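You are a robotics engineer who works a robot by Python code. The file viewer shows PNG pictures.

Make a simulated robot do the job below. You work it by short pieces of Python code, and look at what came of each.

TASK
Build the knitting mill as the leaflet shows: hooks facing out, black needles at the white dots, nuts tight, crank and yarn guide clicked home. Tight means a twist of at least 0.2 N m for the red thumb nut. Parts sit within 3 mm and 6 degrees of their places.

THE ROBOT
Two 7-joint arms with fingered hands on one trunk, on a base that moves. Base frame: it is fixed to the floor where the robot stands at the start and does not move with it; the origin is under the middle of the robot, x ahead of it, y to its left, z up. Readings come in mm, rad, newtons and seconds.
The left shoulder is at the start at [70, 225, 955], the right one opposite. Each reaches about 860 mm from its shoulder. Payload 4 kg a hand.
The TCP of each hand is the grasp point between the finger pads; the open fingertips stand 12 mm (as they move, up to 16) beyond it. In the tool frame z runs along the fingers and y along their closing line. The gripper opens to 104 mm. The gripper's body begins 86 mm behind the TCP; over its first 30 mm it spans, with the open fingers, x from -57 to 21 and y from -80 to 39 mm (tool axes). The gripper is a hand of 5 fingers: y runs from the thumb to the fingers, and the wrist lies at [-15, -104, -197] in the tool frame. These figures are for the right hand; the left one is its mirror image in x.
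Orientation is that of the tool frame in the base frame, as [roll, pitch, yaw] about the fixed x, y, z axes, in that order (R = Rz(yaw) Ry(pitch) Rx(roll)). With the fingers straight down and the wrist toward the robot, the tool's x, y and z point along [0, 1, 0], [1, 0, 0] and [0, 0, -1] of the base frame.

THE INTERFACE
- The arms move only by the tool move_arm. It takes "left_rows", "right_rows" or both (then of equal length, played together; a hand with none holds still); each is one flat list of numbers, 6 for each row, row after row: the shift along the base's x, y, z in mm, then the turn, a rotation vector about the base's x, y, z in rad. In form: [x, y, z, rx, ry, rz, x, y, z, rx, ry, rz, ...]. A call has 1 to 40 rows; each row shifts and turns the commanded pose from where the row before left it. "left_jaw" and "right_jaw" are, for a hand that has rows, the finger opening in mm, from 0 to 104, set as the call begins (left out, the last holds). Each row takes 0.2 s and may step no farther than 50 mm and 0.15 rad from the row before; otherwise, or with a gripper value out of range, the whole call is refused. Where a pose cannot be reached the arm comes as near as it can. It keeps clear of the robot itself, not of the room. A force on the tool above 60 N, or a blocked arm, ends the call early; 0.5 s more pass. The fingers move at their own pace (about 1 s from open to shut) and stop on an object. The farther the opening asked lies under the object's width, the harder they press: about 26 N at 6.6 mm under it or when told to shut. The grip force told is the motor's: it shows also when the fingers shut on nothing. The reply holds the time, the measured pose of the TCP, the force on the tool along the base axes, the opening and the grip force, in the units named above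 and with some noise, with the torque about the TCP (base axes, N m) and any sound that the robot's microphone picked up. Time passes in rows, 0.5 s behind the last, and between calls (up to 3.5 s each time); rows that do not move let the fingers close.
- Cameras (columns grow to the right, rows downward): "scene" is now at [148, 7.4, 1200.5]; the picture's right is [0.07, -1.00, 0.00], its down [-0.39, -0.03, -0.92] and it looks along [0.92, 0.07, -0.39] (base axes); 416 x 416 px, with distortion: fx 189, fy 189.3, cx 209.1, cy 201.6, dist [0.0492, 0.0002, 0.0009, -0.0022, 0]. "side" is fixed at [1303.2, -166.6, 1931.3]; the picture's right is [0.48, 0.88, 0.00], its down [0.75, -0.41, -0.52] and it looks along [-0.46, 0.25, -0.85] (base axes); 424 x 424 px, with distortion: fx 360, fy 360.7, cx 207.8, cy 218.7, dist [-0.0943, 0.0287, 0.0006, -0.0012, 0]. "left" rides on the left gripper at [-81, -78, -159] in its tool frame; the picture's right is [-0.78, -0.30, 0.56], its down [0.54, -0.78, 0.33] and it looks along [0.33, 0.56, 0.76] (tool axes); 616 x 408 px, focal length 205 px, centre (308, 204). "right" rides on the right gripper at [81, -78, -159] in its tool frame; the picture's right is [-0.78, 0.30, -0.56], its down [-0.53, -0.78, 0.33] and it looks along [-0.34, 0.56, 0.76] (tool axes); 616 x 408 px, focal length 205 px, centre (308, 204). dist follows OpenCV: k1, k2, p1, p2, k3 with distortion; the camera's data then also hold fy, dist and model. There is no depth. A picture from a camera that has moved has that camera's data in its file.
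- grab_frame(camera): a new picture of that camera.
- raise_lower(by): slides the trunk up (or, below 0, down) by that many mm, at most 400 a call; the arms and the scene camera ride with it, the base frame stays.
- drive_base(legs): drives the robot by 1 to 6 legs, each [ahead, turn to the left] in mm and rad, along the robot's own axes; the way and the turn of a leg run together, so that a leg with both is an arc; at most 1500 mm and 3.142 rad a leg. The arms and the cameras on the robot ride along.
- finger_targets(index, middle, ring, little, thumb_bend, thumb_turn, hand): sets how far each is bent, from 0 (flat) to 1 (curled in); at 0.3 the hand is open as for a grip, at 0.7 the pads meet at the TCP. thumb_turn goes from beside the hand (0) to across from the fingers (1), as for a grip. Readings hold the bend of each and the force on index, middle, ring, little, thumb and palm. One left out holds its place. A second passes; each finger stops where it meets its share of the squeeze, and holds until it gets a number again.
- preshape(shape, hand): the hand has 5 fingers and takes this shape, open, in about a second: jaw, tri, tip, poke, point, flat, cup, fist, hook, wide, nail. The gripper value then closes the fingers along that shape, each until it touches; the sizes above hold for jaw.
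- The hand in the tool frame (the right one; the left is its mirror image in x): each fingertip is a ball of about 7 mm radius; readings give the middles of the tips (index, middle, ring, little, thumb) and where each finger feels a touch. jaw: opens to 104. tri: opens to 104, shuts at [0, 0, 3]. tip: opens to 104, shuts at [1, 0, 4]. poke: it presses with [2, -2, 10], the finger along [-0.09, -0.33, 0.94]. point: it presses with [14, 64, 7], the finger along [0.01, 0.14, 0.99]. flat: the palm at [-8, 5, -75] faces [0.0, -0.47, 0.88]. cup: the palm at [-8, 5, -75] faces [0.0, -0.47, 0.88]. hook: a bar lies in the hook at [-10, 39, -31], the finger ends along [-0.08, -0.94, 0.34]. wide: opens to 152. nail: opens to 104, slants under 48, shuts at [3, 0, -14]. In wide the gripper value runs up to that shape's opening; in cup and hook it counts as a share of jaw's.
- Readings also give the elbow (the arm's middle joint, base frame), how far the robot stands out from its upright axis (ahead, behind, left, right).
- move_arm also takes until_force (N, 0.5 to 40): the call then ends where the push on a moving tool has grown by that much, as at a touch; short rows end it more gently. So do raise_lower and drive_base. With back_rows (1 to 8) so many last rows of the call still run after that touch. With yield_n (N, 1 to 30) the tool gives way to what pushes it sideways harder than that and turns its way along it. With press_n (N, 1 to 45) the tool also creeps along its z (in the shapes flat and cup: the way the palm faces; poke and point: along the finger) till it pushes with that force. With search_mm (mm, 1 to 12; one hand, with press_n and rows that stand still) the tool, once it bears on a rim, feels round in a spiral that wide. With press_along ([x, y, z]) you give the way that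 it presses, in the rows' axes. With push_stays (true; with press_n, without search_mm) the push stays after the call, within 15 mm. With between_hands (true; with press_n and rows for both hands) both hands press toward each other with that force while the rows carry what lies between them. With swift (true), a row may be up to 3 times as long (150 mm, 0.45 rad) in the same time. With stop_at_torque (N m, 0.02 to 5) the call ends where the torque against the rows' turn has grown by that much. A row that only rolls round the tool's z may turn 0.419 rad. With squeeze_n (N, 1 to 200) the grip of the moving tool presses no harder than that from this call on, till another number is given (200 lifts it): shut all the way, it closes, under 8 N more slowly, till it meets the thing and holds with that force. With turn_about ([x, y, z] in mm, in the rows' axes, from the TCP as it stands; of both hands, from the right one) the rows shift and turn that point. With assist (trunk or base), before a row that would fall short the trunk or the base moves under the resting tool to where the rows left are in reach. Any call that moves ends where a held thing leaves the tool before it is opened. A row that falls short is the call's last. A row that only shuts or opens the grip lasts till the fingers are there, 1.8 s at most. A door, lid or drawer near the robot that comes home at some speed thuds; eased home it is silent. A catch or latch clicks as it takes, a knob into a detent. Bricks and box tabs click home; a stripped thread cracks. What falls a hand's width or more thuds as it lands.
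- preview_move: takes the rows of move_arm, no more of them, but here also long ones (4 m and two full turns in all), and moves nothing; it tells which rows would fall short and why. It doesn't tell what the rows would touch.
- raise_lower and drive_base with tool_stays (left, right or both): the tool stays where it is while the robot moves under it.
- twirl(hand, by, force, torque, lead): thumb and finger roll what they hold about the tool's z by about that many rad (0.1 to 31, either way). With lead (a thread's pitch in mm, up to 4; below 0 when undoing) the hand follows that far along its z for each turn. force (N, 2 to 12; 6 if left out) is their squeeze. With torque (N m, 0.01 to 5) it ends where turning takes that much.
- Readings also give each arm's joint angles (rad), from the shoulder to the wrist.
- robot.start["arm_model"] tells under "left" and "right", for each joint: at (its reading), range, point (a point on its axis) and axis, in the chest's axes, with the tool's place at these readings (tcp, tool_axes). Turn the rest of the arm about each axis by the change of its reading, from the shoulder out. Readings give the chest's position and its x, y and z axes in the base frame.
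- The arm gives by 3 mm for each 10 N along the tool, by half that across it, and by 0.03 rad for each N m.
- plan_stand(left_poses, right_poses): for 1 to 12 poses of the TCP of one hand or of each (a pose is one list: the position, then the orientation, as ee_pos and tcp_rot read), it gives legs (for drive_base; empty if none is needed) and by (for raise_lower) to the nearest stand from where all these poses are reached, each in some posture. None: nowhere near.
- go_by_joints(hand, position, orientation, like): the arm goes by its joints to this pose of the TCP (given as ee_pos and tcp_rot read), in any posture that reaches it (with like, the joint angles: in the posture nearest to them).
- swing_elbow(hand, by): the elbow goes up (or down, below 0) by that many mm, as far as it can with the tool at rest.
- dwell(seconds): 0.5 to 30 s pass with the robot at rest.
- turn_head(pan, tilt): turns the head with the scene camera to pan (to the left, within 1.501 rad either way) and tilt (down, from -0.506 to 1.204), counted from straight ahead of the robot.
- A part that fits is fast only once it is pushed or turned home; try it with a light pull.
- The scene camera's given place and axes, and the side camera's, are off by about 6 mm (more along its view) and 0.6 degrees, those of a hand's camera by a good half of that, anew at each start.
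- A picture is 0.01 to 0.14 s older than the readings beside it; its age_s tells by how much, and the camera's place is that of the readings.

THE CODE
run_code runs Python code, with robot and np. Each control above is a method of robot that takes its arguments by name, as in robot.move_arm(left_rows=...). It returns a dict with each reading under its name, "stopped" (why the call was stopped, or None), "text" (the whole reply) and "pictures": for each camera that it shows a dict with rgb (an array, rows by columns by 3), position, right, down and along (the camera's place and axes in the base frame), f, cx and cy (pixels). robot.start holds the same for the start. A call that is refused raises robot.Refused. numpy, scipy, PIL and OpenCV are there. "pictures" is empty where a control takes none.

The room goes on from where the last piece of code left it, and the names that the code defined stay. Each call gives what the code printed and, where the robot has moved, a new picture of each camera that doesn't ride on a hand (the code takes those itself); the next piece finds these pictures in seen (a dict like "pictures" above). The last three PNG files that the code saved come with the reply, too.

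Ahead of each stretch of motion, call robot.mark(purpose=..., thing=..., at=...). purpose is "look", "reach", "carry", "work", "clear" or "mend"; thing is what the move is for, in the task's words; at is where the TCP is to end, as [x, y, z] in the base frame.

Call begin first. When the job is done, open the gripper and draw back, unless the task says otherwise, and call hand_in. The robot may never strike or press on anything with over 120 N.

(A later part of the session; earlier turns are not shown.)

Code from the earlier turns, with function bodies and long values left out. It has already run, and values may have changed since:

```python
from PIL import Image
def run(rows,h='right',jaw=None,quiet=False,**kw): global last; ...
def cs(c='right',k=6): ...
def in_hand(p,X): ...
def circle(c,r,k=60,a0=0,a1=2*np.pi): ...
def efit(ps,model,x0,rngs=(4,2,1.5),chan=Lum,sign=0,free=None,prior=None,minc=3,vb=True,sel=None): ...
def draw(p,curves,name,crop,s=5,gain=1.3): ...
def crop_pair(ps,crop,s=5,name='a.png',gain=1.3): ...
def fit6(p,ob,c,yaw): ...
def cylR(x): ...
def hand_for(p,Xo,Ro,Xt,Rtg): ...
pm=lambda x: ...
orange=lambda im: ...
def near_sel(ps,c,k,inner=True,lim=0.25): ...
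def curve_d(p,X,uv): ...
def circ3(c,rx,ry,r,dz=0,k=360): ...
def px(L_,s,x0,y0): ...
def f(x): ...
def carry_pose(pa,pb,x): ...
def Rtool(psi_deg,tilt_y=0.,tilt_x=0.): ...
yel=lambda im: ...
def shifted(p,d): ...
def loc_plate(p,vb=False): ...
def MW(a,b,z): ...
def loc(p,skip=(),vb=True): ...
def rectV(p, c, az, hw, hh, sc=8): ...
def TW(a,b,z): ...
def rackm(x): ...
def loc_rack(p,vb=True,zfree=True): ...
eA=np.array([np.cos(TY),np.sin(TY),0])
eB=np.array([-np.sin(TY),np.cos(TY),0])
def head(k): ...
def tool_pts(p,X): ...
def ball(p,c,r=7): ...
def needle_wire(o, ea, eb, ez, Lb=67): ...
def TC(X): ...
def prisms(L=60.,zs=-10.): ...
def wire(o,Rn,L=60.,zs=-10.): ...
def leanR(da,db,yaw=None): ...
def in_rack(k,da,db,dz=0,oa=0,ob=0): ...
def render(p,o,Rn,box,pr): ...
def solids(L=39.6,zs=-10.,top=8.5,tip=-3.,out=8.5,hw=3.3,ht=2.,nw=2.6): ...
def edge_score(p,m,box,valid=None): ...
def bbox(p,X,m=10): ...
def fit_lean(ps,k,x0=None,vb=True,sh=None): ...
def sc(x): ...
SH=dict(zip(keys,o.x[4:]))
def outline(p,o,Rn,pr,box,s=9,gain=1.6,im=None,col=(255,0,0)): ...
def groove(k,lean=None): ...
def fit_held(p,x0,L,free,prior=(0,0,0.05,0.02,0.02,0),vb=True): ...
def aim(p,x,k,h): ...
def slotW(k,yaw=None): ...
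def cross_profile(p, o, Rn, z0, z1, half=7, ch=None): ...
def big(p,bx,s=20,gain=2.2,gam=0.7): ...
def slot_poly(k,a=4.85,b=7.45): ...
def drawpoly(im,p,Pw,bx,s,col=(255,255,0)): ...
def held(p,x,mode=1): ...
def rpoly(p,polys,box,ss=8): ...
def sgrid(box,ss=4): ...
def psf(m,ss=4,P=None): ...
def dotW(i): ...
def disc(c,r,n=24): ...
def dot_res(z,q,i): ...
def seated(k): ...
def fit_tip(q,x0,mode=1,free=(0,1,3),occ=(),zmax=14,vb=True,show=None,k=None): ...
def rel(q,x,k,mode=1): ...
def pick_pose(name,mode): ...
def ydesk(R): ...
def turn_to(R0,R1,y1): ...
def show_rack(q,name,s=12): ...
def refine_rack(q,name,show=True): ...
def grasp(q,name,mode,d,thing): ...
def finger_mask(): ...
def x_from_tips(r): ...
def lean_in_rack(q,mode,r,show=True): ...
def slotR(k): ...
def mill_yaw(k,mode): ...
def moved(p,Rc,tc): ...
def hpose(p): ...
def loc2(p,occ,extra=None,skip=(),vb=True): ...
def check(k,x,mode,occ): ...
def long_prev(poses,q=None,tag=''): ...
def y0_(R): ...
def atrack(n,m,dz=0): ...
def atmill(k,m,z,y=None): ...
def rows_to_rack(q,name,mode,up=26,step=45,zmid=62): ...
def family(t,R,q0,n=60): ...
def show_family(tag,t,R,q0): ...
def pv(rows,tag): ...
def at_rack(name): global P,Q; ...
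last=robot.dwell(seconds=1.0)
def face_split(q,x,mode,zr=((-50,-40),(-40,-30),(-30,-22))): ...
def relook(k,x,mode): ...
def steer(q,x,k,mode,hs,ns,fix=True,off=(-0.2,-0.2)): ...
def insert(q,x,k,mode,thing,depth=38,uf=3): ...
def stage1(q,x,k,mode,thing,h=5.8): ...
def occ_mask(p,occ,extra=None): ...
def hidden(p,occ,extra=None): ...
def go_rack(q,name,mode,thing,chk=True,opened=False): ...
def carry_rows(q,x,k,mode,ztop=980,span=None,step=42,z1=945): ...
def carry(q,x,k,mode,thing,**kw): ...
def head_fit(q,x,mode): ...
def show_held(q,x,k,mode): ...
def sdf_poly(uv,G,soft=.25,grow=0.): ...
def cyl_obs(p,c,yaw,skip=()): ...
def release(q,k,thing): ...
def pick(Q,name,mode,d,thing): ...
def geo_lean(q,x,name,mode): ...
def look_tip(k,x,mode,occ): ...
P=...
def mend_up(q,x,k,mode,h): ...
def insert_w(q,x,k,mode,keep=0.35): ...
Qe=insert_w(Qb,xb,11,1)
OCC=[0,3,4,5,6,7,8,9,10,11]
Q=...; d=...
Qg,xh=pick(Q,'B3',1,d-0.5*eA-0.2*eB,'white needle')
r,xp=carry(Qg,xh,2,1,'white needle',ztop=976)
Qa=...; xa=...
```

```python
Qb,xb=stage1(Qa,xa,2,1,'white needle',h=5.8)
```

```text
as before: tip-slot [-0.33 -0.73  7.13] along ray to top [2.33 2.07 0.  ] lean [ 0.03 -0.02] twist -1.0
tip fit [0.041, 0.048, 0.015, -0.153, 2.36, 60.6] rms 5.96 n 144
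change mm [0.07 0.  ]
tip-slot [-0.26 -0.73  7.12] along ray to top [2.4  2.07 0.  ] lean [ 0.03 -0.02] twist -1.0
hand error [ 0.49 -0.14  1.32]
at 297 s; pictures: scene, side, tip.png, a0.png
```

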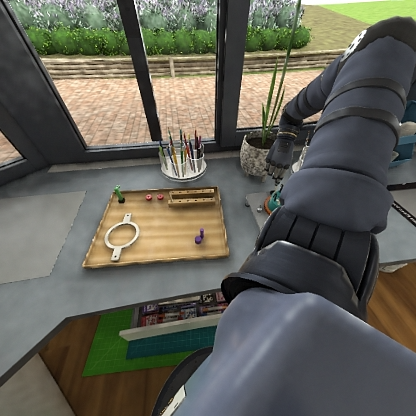

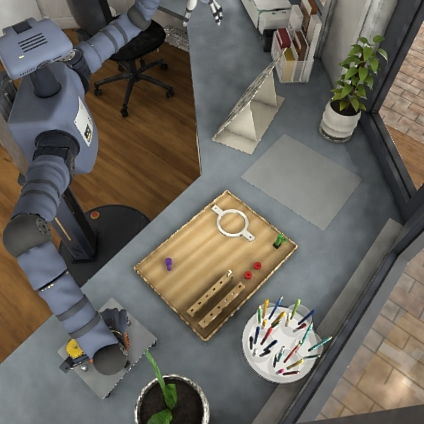

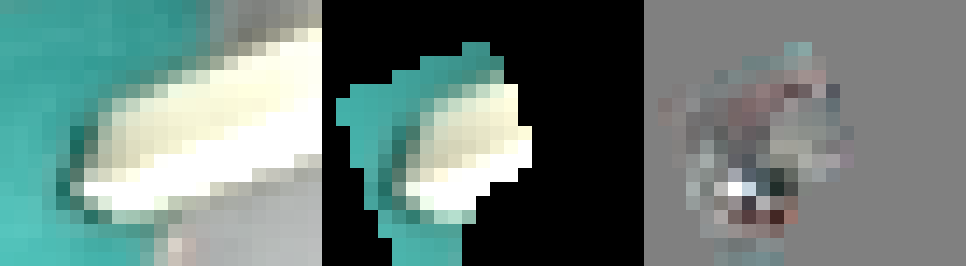

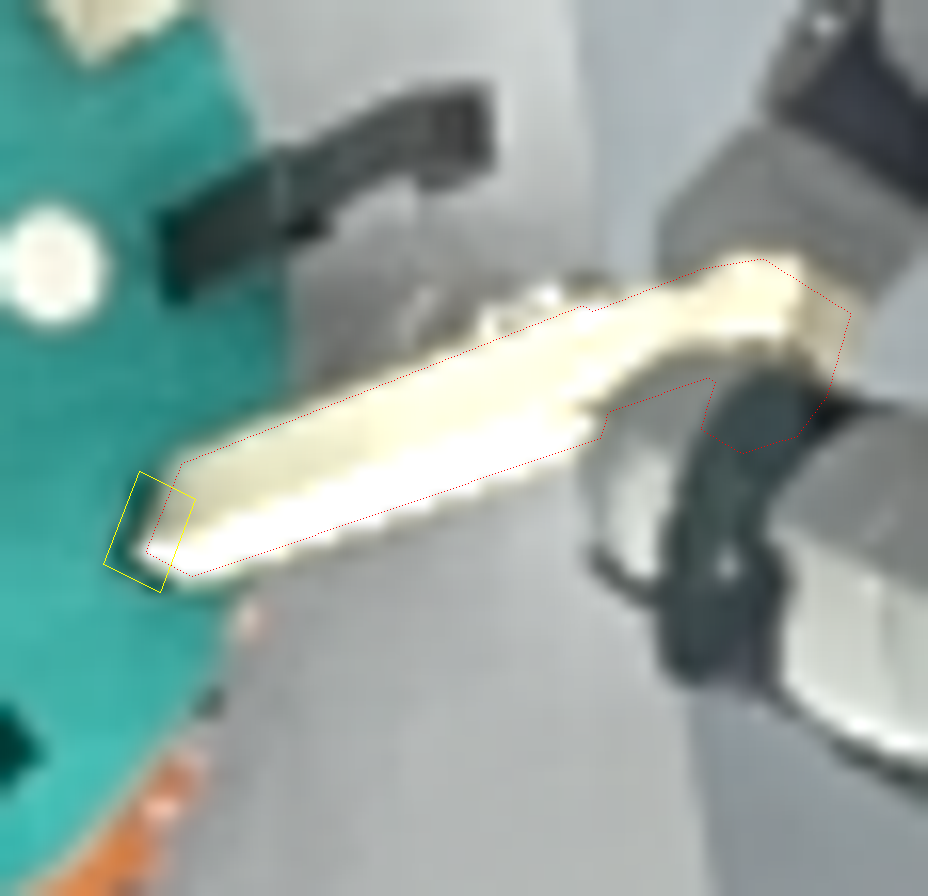

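```python
Qe=insert_w(Qb,xb,2,1,keep=0.2)
```

```text
t 298.9 F [-0.4, -0.6, 0.9]
cyl [ 944.7 -319.8  855.3] UV [ 765.13 -639.78  855.3 ] yaw 0.85 n 3 med res 0.06 max 0.19
tip-slot [ -1.27   0.61 -18.76] along ray to top [-8.29 -6.78  0.  ] lean [ 0.03 -0.02] twist -1.2
tips [0.8, 6.8, 3.3] [1.0, -7.9, 1.8] [6.0, 0.0, 0.0, 0.0, 6.1, 0.0]
at 299 s; pictures: scene, side, a0.png
```

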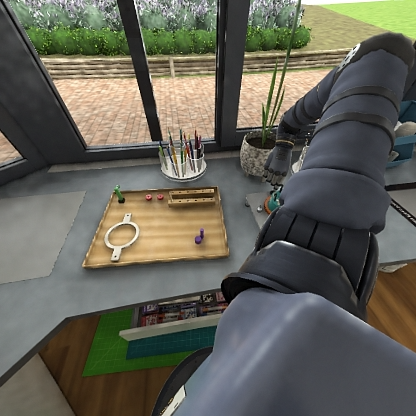

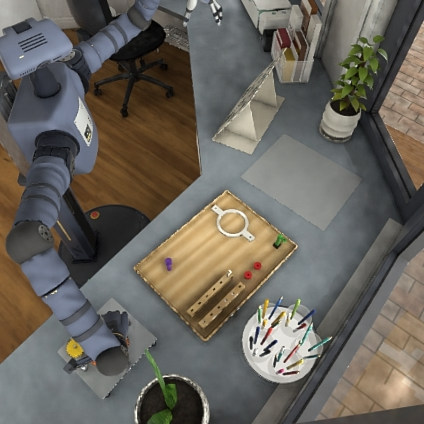

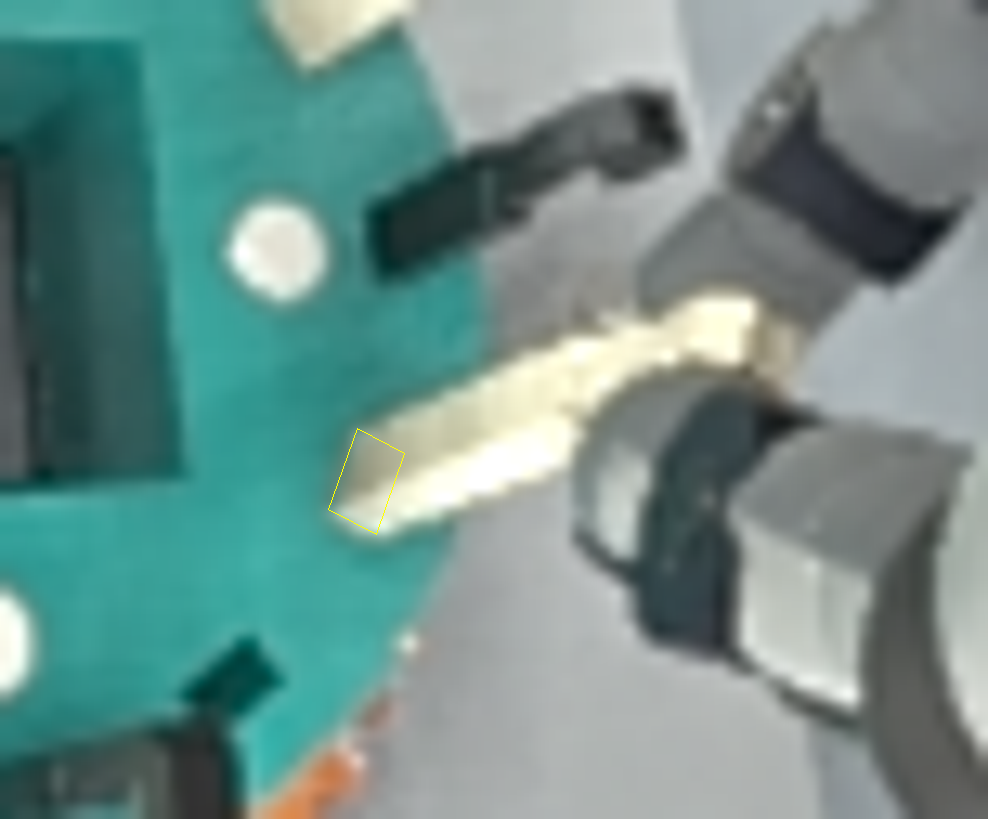

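```python
release(Qe,2,'white needle');OCC=[0,2,3,4,5,6,7,8,9,10,11]
rows,hov=rows_to_rack(Qe,'F1',1);pv(rows+[[0,0,-9,0,0,0]]*2,'F1')
```

```text
F [-0.5, 0.4, 0.4] [0.0, 0.0, 0.1, 0.1, 0.0, 0.0]
F1 14 every row is in reach
at 300 s; pictures: scene, side, a0.png
```

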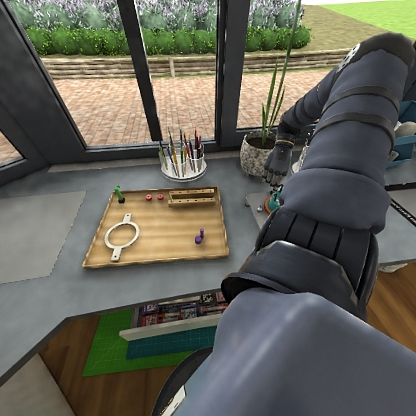

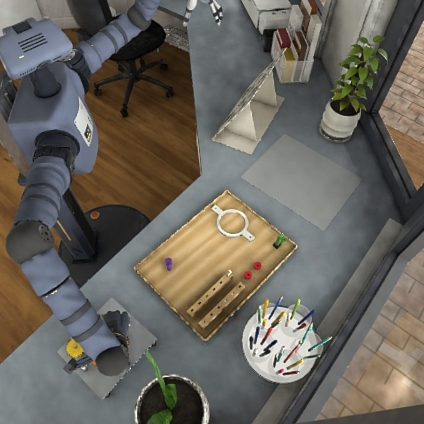

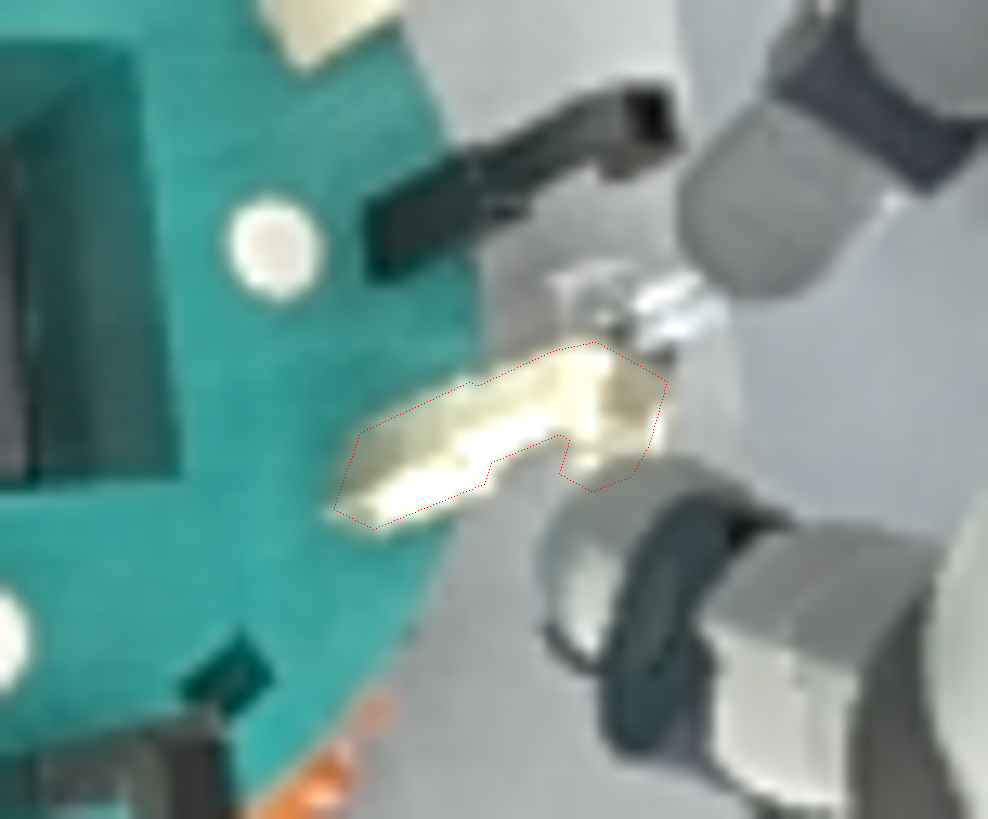

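```python
r=go_rack(Qe,'F1',1,'white needle',opened=True)
if r is not None:
    Q,d=at_rack('F1');TR1=Q;Image.fromarray(P['rgb']).resize((1232,816),Image.BICUBIC).save('a1.png')
```

```text
14 rows: every row is in reach
t=303.9 stopped=None
 right: pos [915.2 126.9 841.2] rot [-3.138, 0.0, -2.834] F [-0.5  0.   0.2] T [-0.01 -0.02  0.03] gap 13.9 grip 0.1 ff [0.0, 0.0, 0.1, 0.1, 0.0, 0.1] q [-1.04  2.32  0.07  1.33  0.35  0.57  1.4 ] elbow [ 827.  -146.5 1254.9]
  > right joints allow a turn about the tool's z of: [2.269, -0.349]
  n [114] med 0.06 inl 116
  rack shift [-2.34 -0.76  1.35] yaw -0.0
needle fit [-0.16  0.23  0.21  0.09] head off a,b 0.02 0.3 score 0.439
hover [913.3 127.  844.3]
at 304 s; pictures: scene, side, a0.png, a1.png
```

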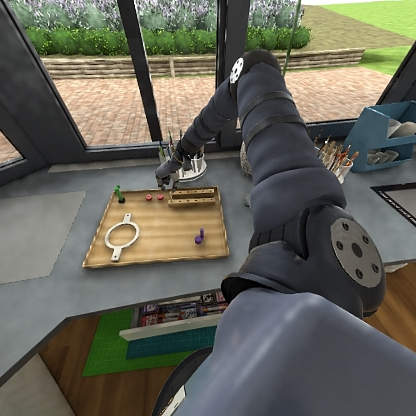

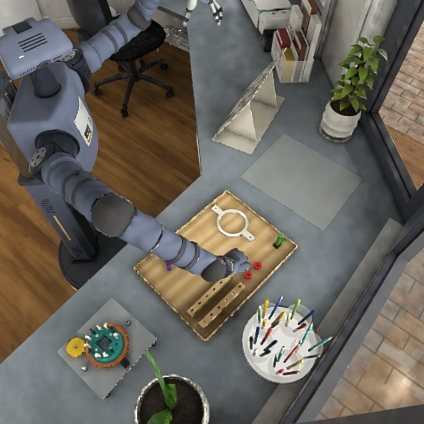

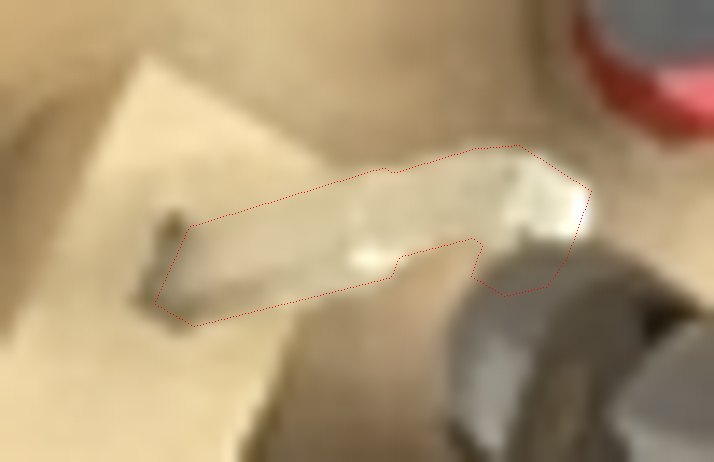

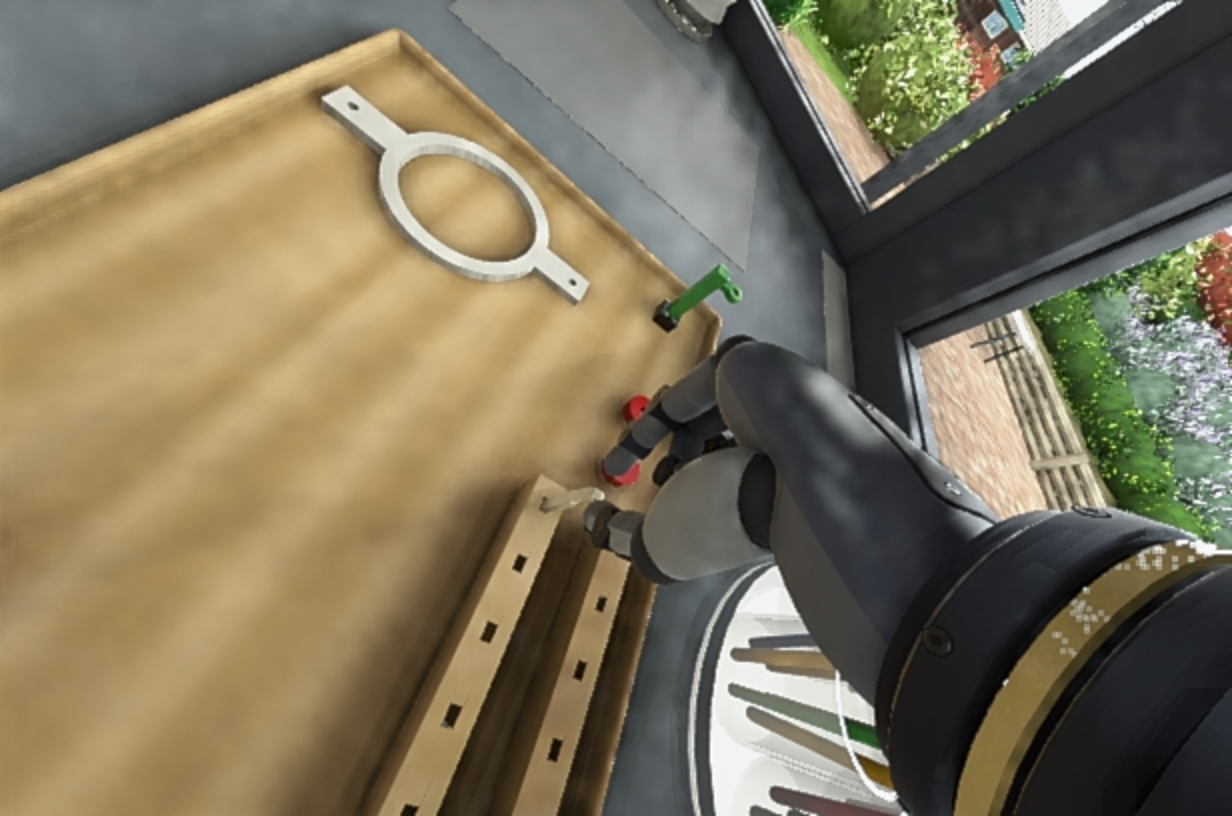

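```python
Qg,xh=pick(Q,'F1',1,d-0.6*eA-0.3*eB,'white needle');TR2=Qg
for kw in [dict(ztop=976)]:
    pv(carry_rows(Qg,xh,1,1,**kw)[0]+[[0,0,-30,0,0,0]],str(kw))
```

```text
t 307.6 gap 0.4 ff [6.6, 0.1, 0.0, 0.0, 6.5, 0.1] tips [1.6, 4.5, 3.9] [0.7, -9.6, 3.7] touch [1.2, 0.4, 4.2] [1.7, -4.1, 2.8] F [0.1, 0.9, 0.5]
at [0.12 1.05 1.82]
in hand [0.046, -0.019, 0.02, 0.3, 0.4, 61.551]
{'ztop': 976} 18 every row is in reach
at 308 s; pictures: scene, side, a0.png
```

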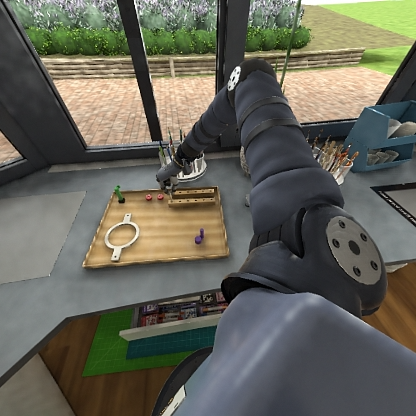

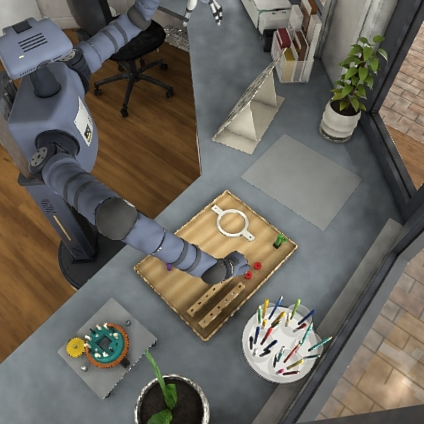

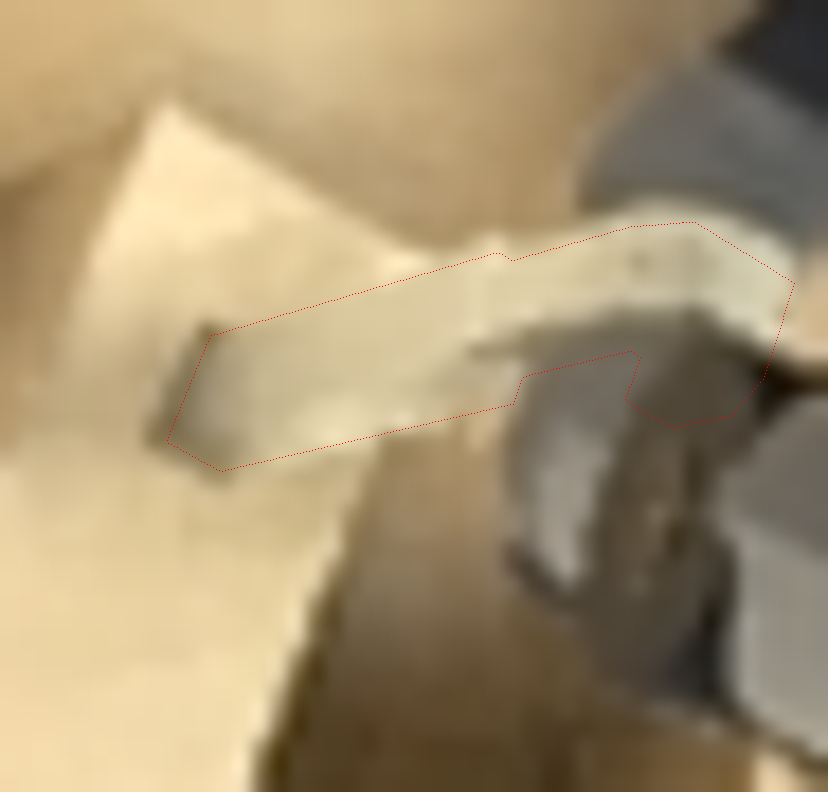

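```python
xh[5]=61.0
r,xp=carry(Qg,xh,1,1,'white needle',ztop=978)
if r is not None:
    Qa,xa=look_tip(1,xp,1,OCC);Image.fromarray(Qa['rgb']).crop((170,170,330,330)).resize((960,960),Image.BICUBIC).save('a1.png')
```

```text
18 rows: every row is in reach
t=311.5 stopped=None
 right: pos [ 971.3 -283.5  933.4] rot [3.083, 0.022, -2.252] F [ 0.1  1.2 -0.5] T [ 0.04  0.01 -0.03] gap 0.3 grip 6.9 ff [6.6, 0.0, 0.0, 0.1, 6.6, 0.1] q [ 0.09  2.03 -1.19  1.17 -0.04  1.52  0.61] elbow [ 800.7 -364.3 1286.7]
  > right joints allow a turn about the tool's z of: [4.712, -6.283]
cyl [ 944.7  -319.8   855.29] UV [ 765.12 -639.77  855.29] yaw 0.85 n 3 med res 0.05 max 0.06
head shift -0.25 [0.031, 0.029, 0.02, 0.472, 0.581, 61.0]
tip fit [0.031, 0.024, 0.086, 0.472, 0.581, 61.0] rms 4.34 n 130
tips [1.6, 4.5, 3.9] [0.7, -9.6, 3.7] [6.6, 0.0, 0.0, 0.1, 6.6, 0.1]
tip-slot [-1.17  1.04 13.35] along ray to top [3.85 6.19 0.  ] lean [ 0.01 -0.04] twist 3.4
at 312 s; pictures: scene, side, tip.png, a0.png, a1.png
```

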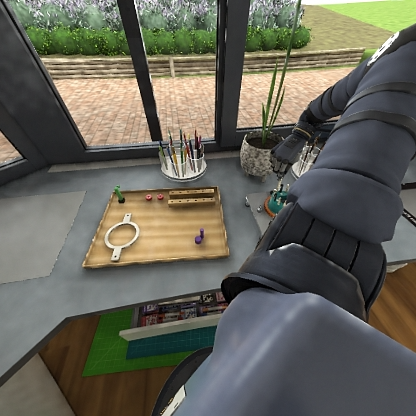

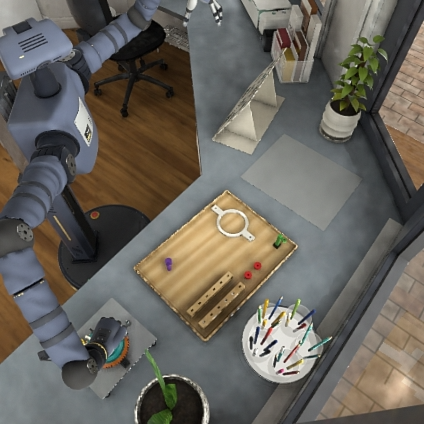

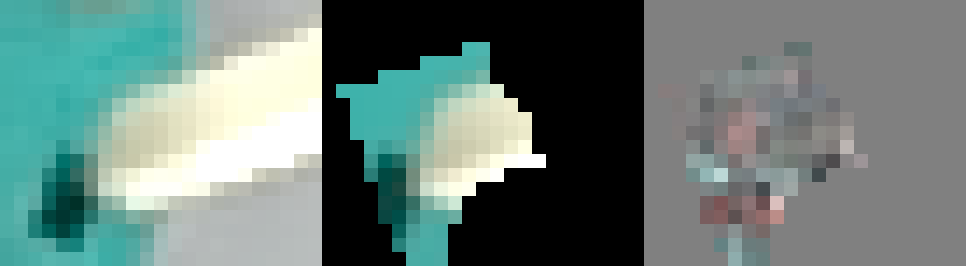

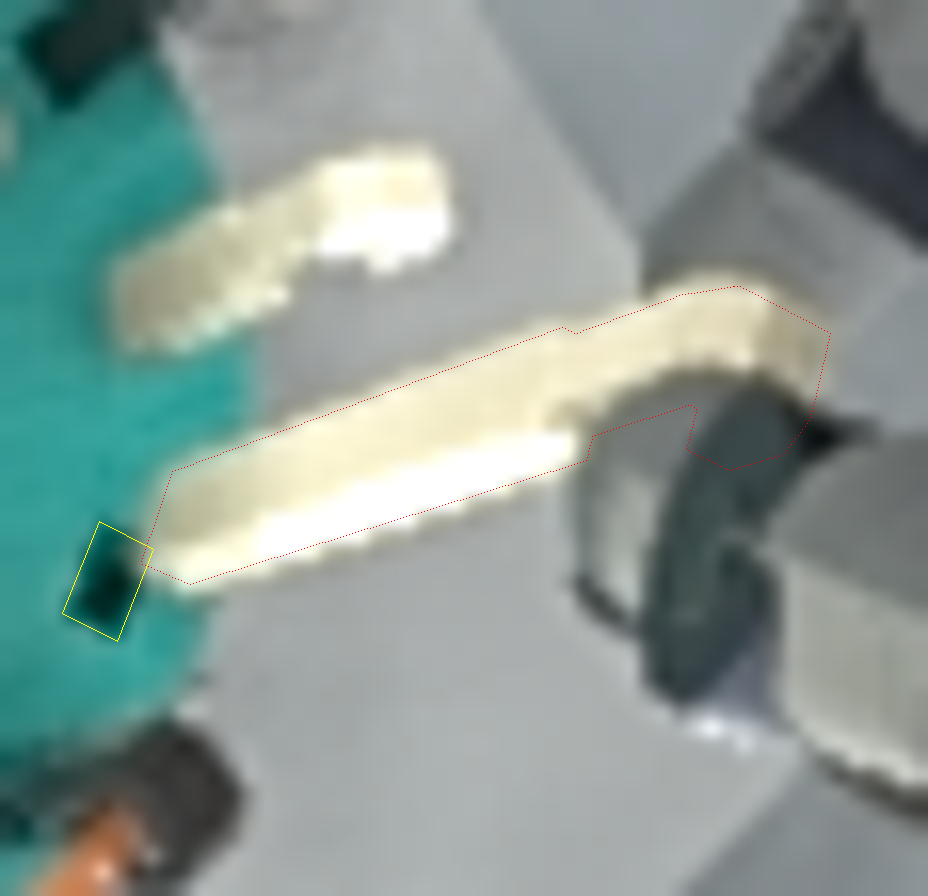

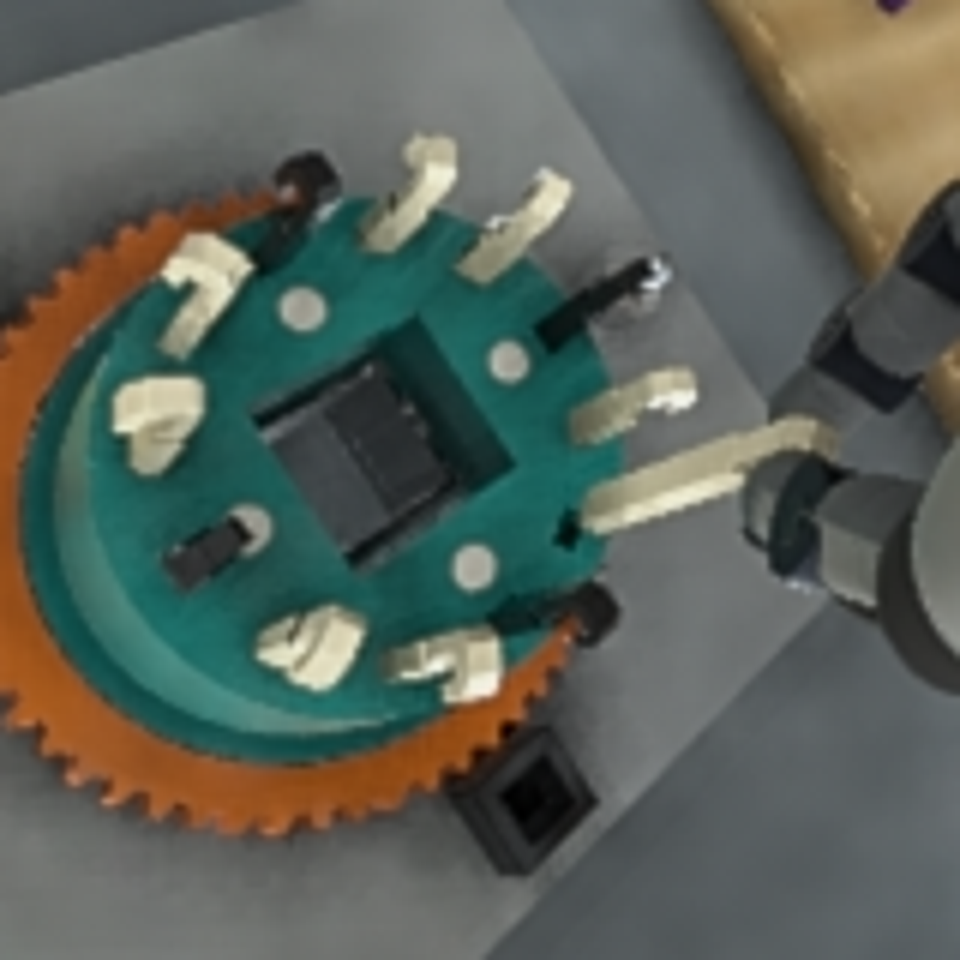

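```python
xa[2]=0.06;xa=fit_tip(Qa,xa,1,free=(0,1),occ=OCC)
Qb,xb=stage1(Qa,xa,1,1,'white needle',h=5.8)
```

```text
tip fit [0.032, 0.026, 0.06, 0.472, 0.581, 61.0] rms 4.34 n 132
as before: tip-slot [-0.1  -0.38  5.44] along ray to top [1.99 1.56 0.  ] lean [-0.   -0.01] twist 2.1
tip fit [0.059, 0.044, 0.06, 0.472, 0.581, 61.0] rms 16.88 n 158
change mm [-1.64 -1.08]
tip-slot [-1.83 -1.46  5.56] along ray to top [0.27 0.5  0.  ] lean [0.03 0.01] twist 2.1
hand error [ 0.18 -0.18 -0.35]
at 312 s; pictures: scene, side, tip.png, a0.png
```

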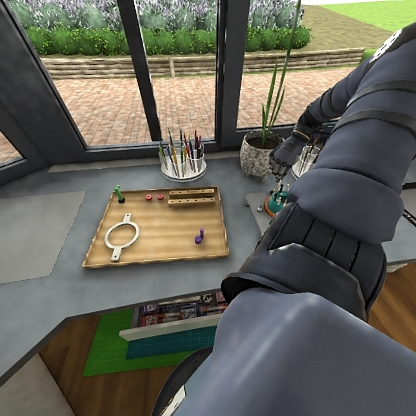

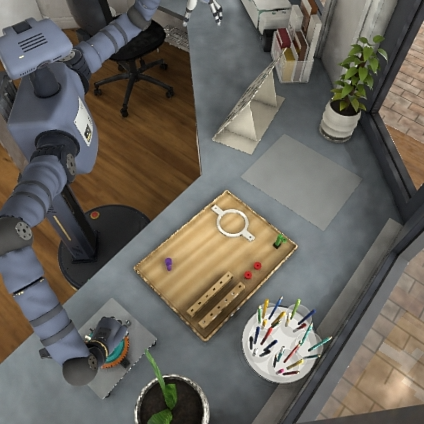

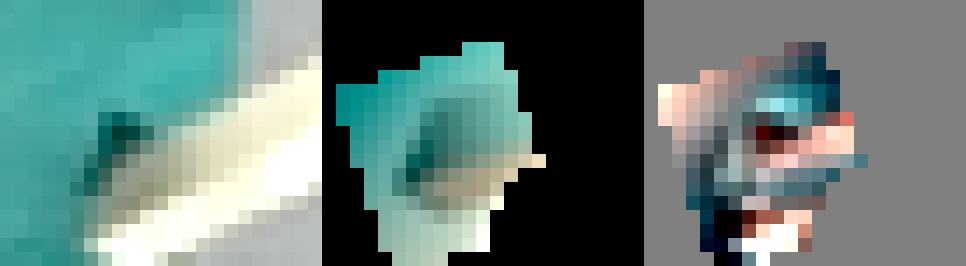

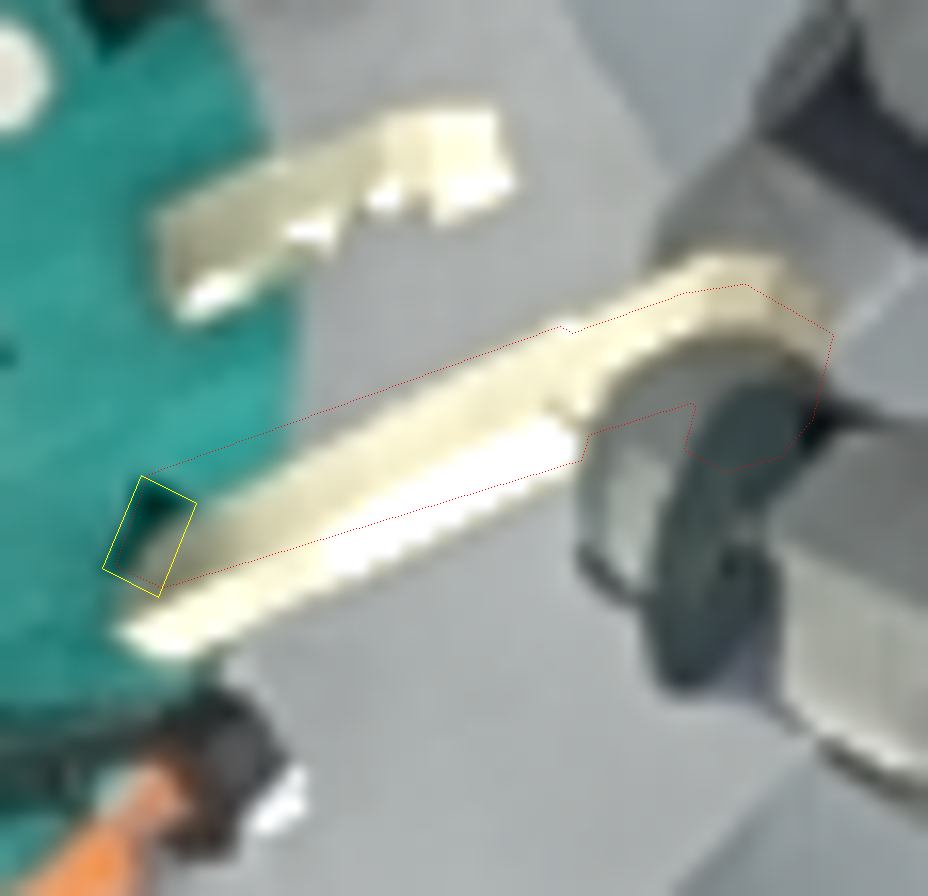

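```python
x=xa.copy();x[1]+=0.09
Qa,xa2=look_tip(1,x,1,OCC);print(last['right_ft_force'],last['right_touch'])
```

```text
cyl [ 944.7 -319.8  855.3] UV [ 765.12 -639.78  855.3 ] yaw 0.85 n 3 med res 0.02 max 0.05
head shift -0.25 [0.026, 0.133, 0.02, 0.29, 1.911, 61.0]
tip fit [0.023, 0.136, -0.026, 0.29, 1.911, 61.0] rms 4.47 n 127
tips [1.0, 6.4, 5.5] [0.9, -8.8, 2.4] [6.5, 0.0, 0.0, 0.1, 6.5, 0.0]
tip-slot [ 0.45 -5.63  5.82] along ray to top [ 2.71 -3.69  0.  ] lean [-0.01  0.1 ] twist -2.9
[0.0, 0.2, 0.2] [[1.9, 1.9, 3.8], None, None, None, [1.7, -2.9, 3.4]]
at 312 s; pictures: tip.png, a0.png
```

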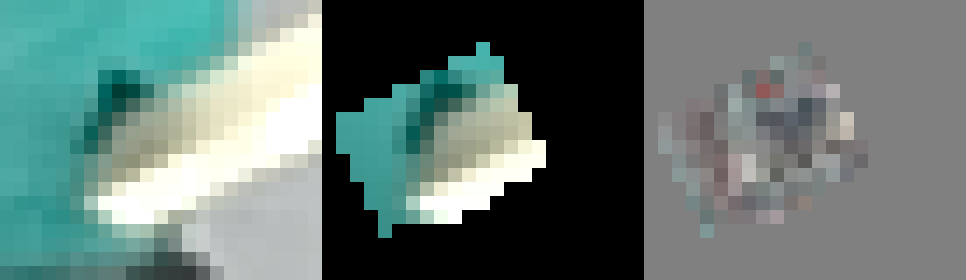

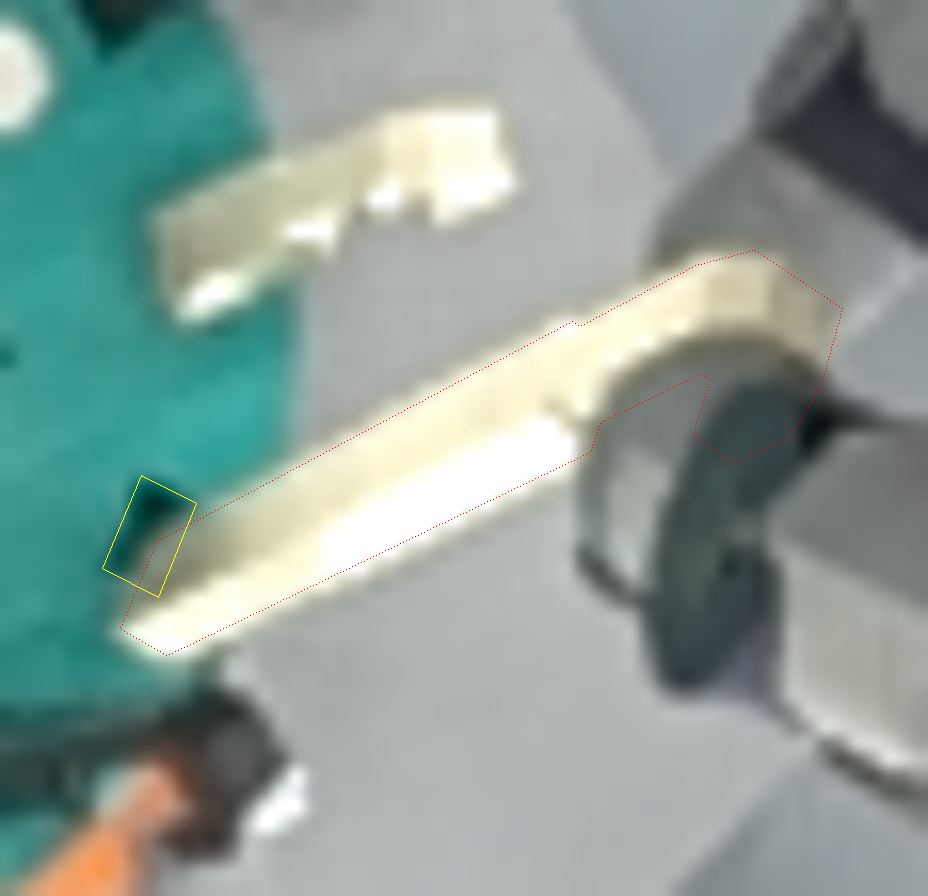

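```python
xa2[2]=0.0;xa2[5]=61.6;xa2=fit_tip(Qa,xa2,1,free=(0,1),occ=OCC)
Qb,xb=stage1(Qa,xa2,1,1,'white needle',h=6.8)
```

```text
tip fit [0.021, 0.13, 0.0, 0.29, 1.911, 61.6] rms 4.37 n 123
as before: tip-slot [-0.27  0.47  7.28] along ray to top [2.62 3.65 0.  ] lean [-0.    0.01] twist -1.5
tip fit [0.023, 0.134, 0.0, 0.29, 1.911, 61.6] rms 3.66 n 149
change mm [-0.14 -0.22]
tip-slot [-0.42  0.24  7.29] along ray to top [2.46 3.41 0.  ] lean [-0.    0.01] twist -1.5
hand error [-0.62  0.08  0.5 ]
at 313 s; pictures: scene, side, tip.png, a0.png
```

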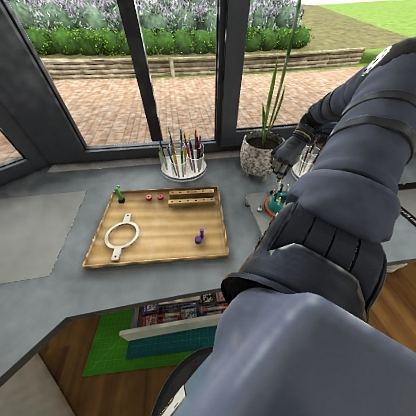

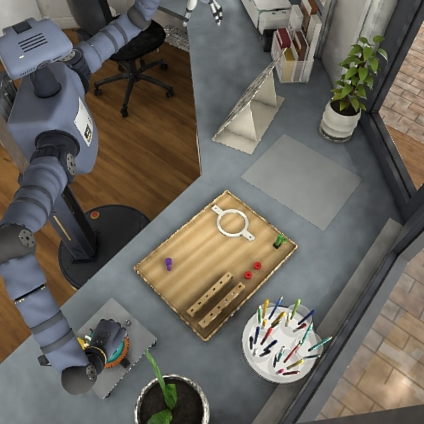

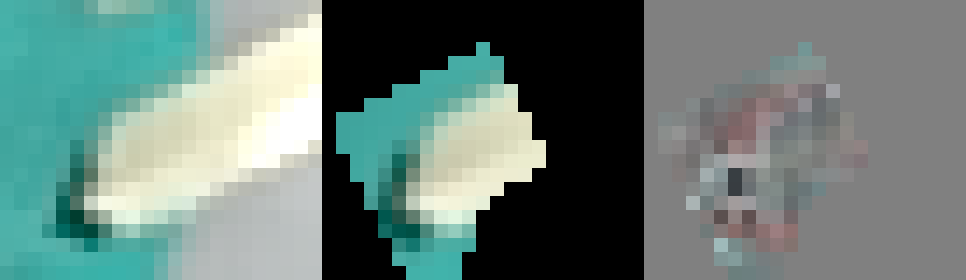

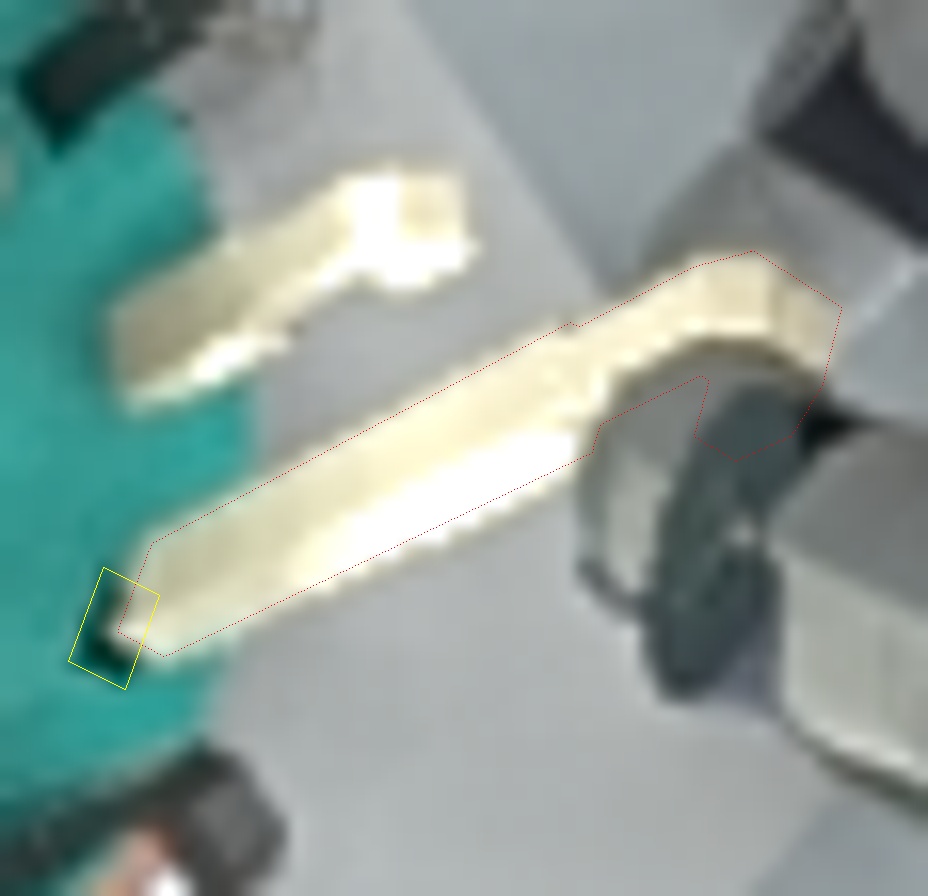

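```python
rows,tg=steer(Qb,xb,1,1,[5,1,-4,-16.5],[2,2,2,3],fix=False,off=(-0.2,0.0))
robot.mark(purpose='carry',thing='white needle',at=tg.round().tolist())
r=run(rows,until_force=3,quiet=True);print('t',r['time_s'],'F',r['right_ft_force'])
Qe=check(1,xb,1,OCC)
```

```text
t 315.8 F [0.7, 1.4, 0.1]
cyl [ 944.7 -319.8  855.3] UV [ 765.13 -639.78  855.3 ] yaw 0.85 n 3 med res 0.03 max 0.08
tip-slot [ -0.27   0.04 -17.28] along ray to top [-7.07 -7.45  0.  ] lean [-0.    0.01] twist -1.6
tips [2.1, 6.2, 4.8] [1.3, -8.3, 1.6] [7.1, 0.1, 0.0, 0.0, 7.1, 0.1]
at 316 s; pictures: scene, side, a0.png
```

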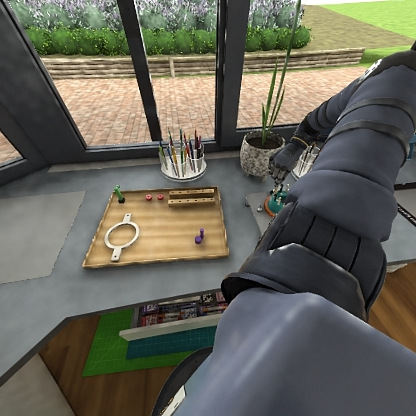

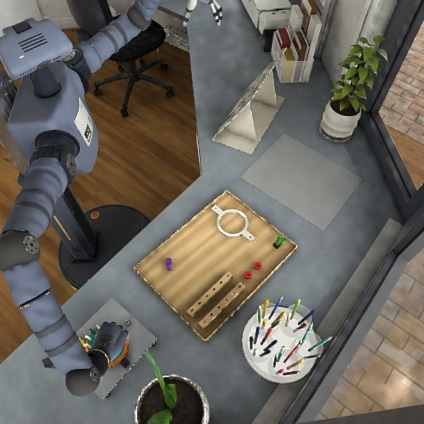

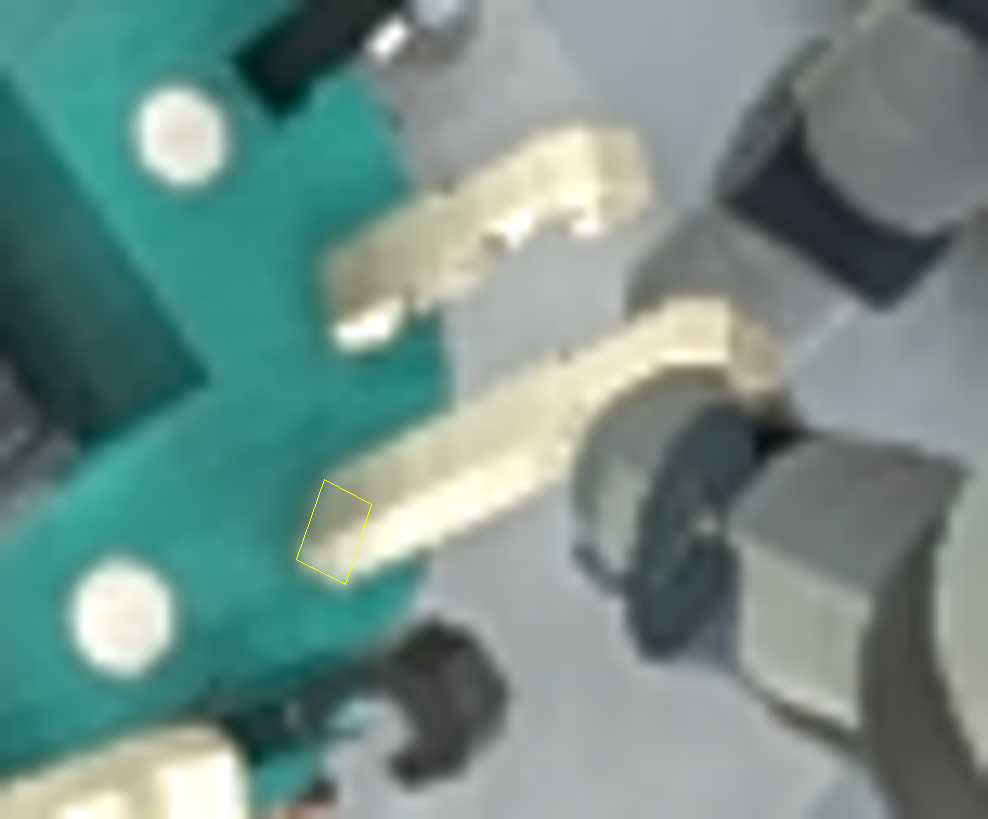

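```python
release(Qe,1,'white needle');OCC=list(range(12))
p=cs(k=8);q=loc2(p,OCC);q=loc2(q,OCC);QM=q
b=(170,180,320,320);im=big(q,b,7,gain=1.3,gam=.8)
for k in range(12): outline(q,*seated(k),solids(L=26.2,**SH),b,7,im=im)
Image.fromarray(im).save('a1.png')
```

```text
F [0.3, 0.2, 0.0] [0.0, 0.0, 0.0, 0.0, 0.1, 0.0]
cyl [ 944.34 -319.06  856.06] UV [ 765.06 -638.96  856.06] yaw 1.29 n 3 med res 0.05 max 0.09
cyl [ 944.7 -319.8  855.3] UV [ 765.13 -639.78  855.3 ] yaw 0.85 n 3 med res 0.05 max 0.09
at 317 s; pictures: scene, side, a0.png, a1.png
```

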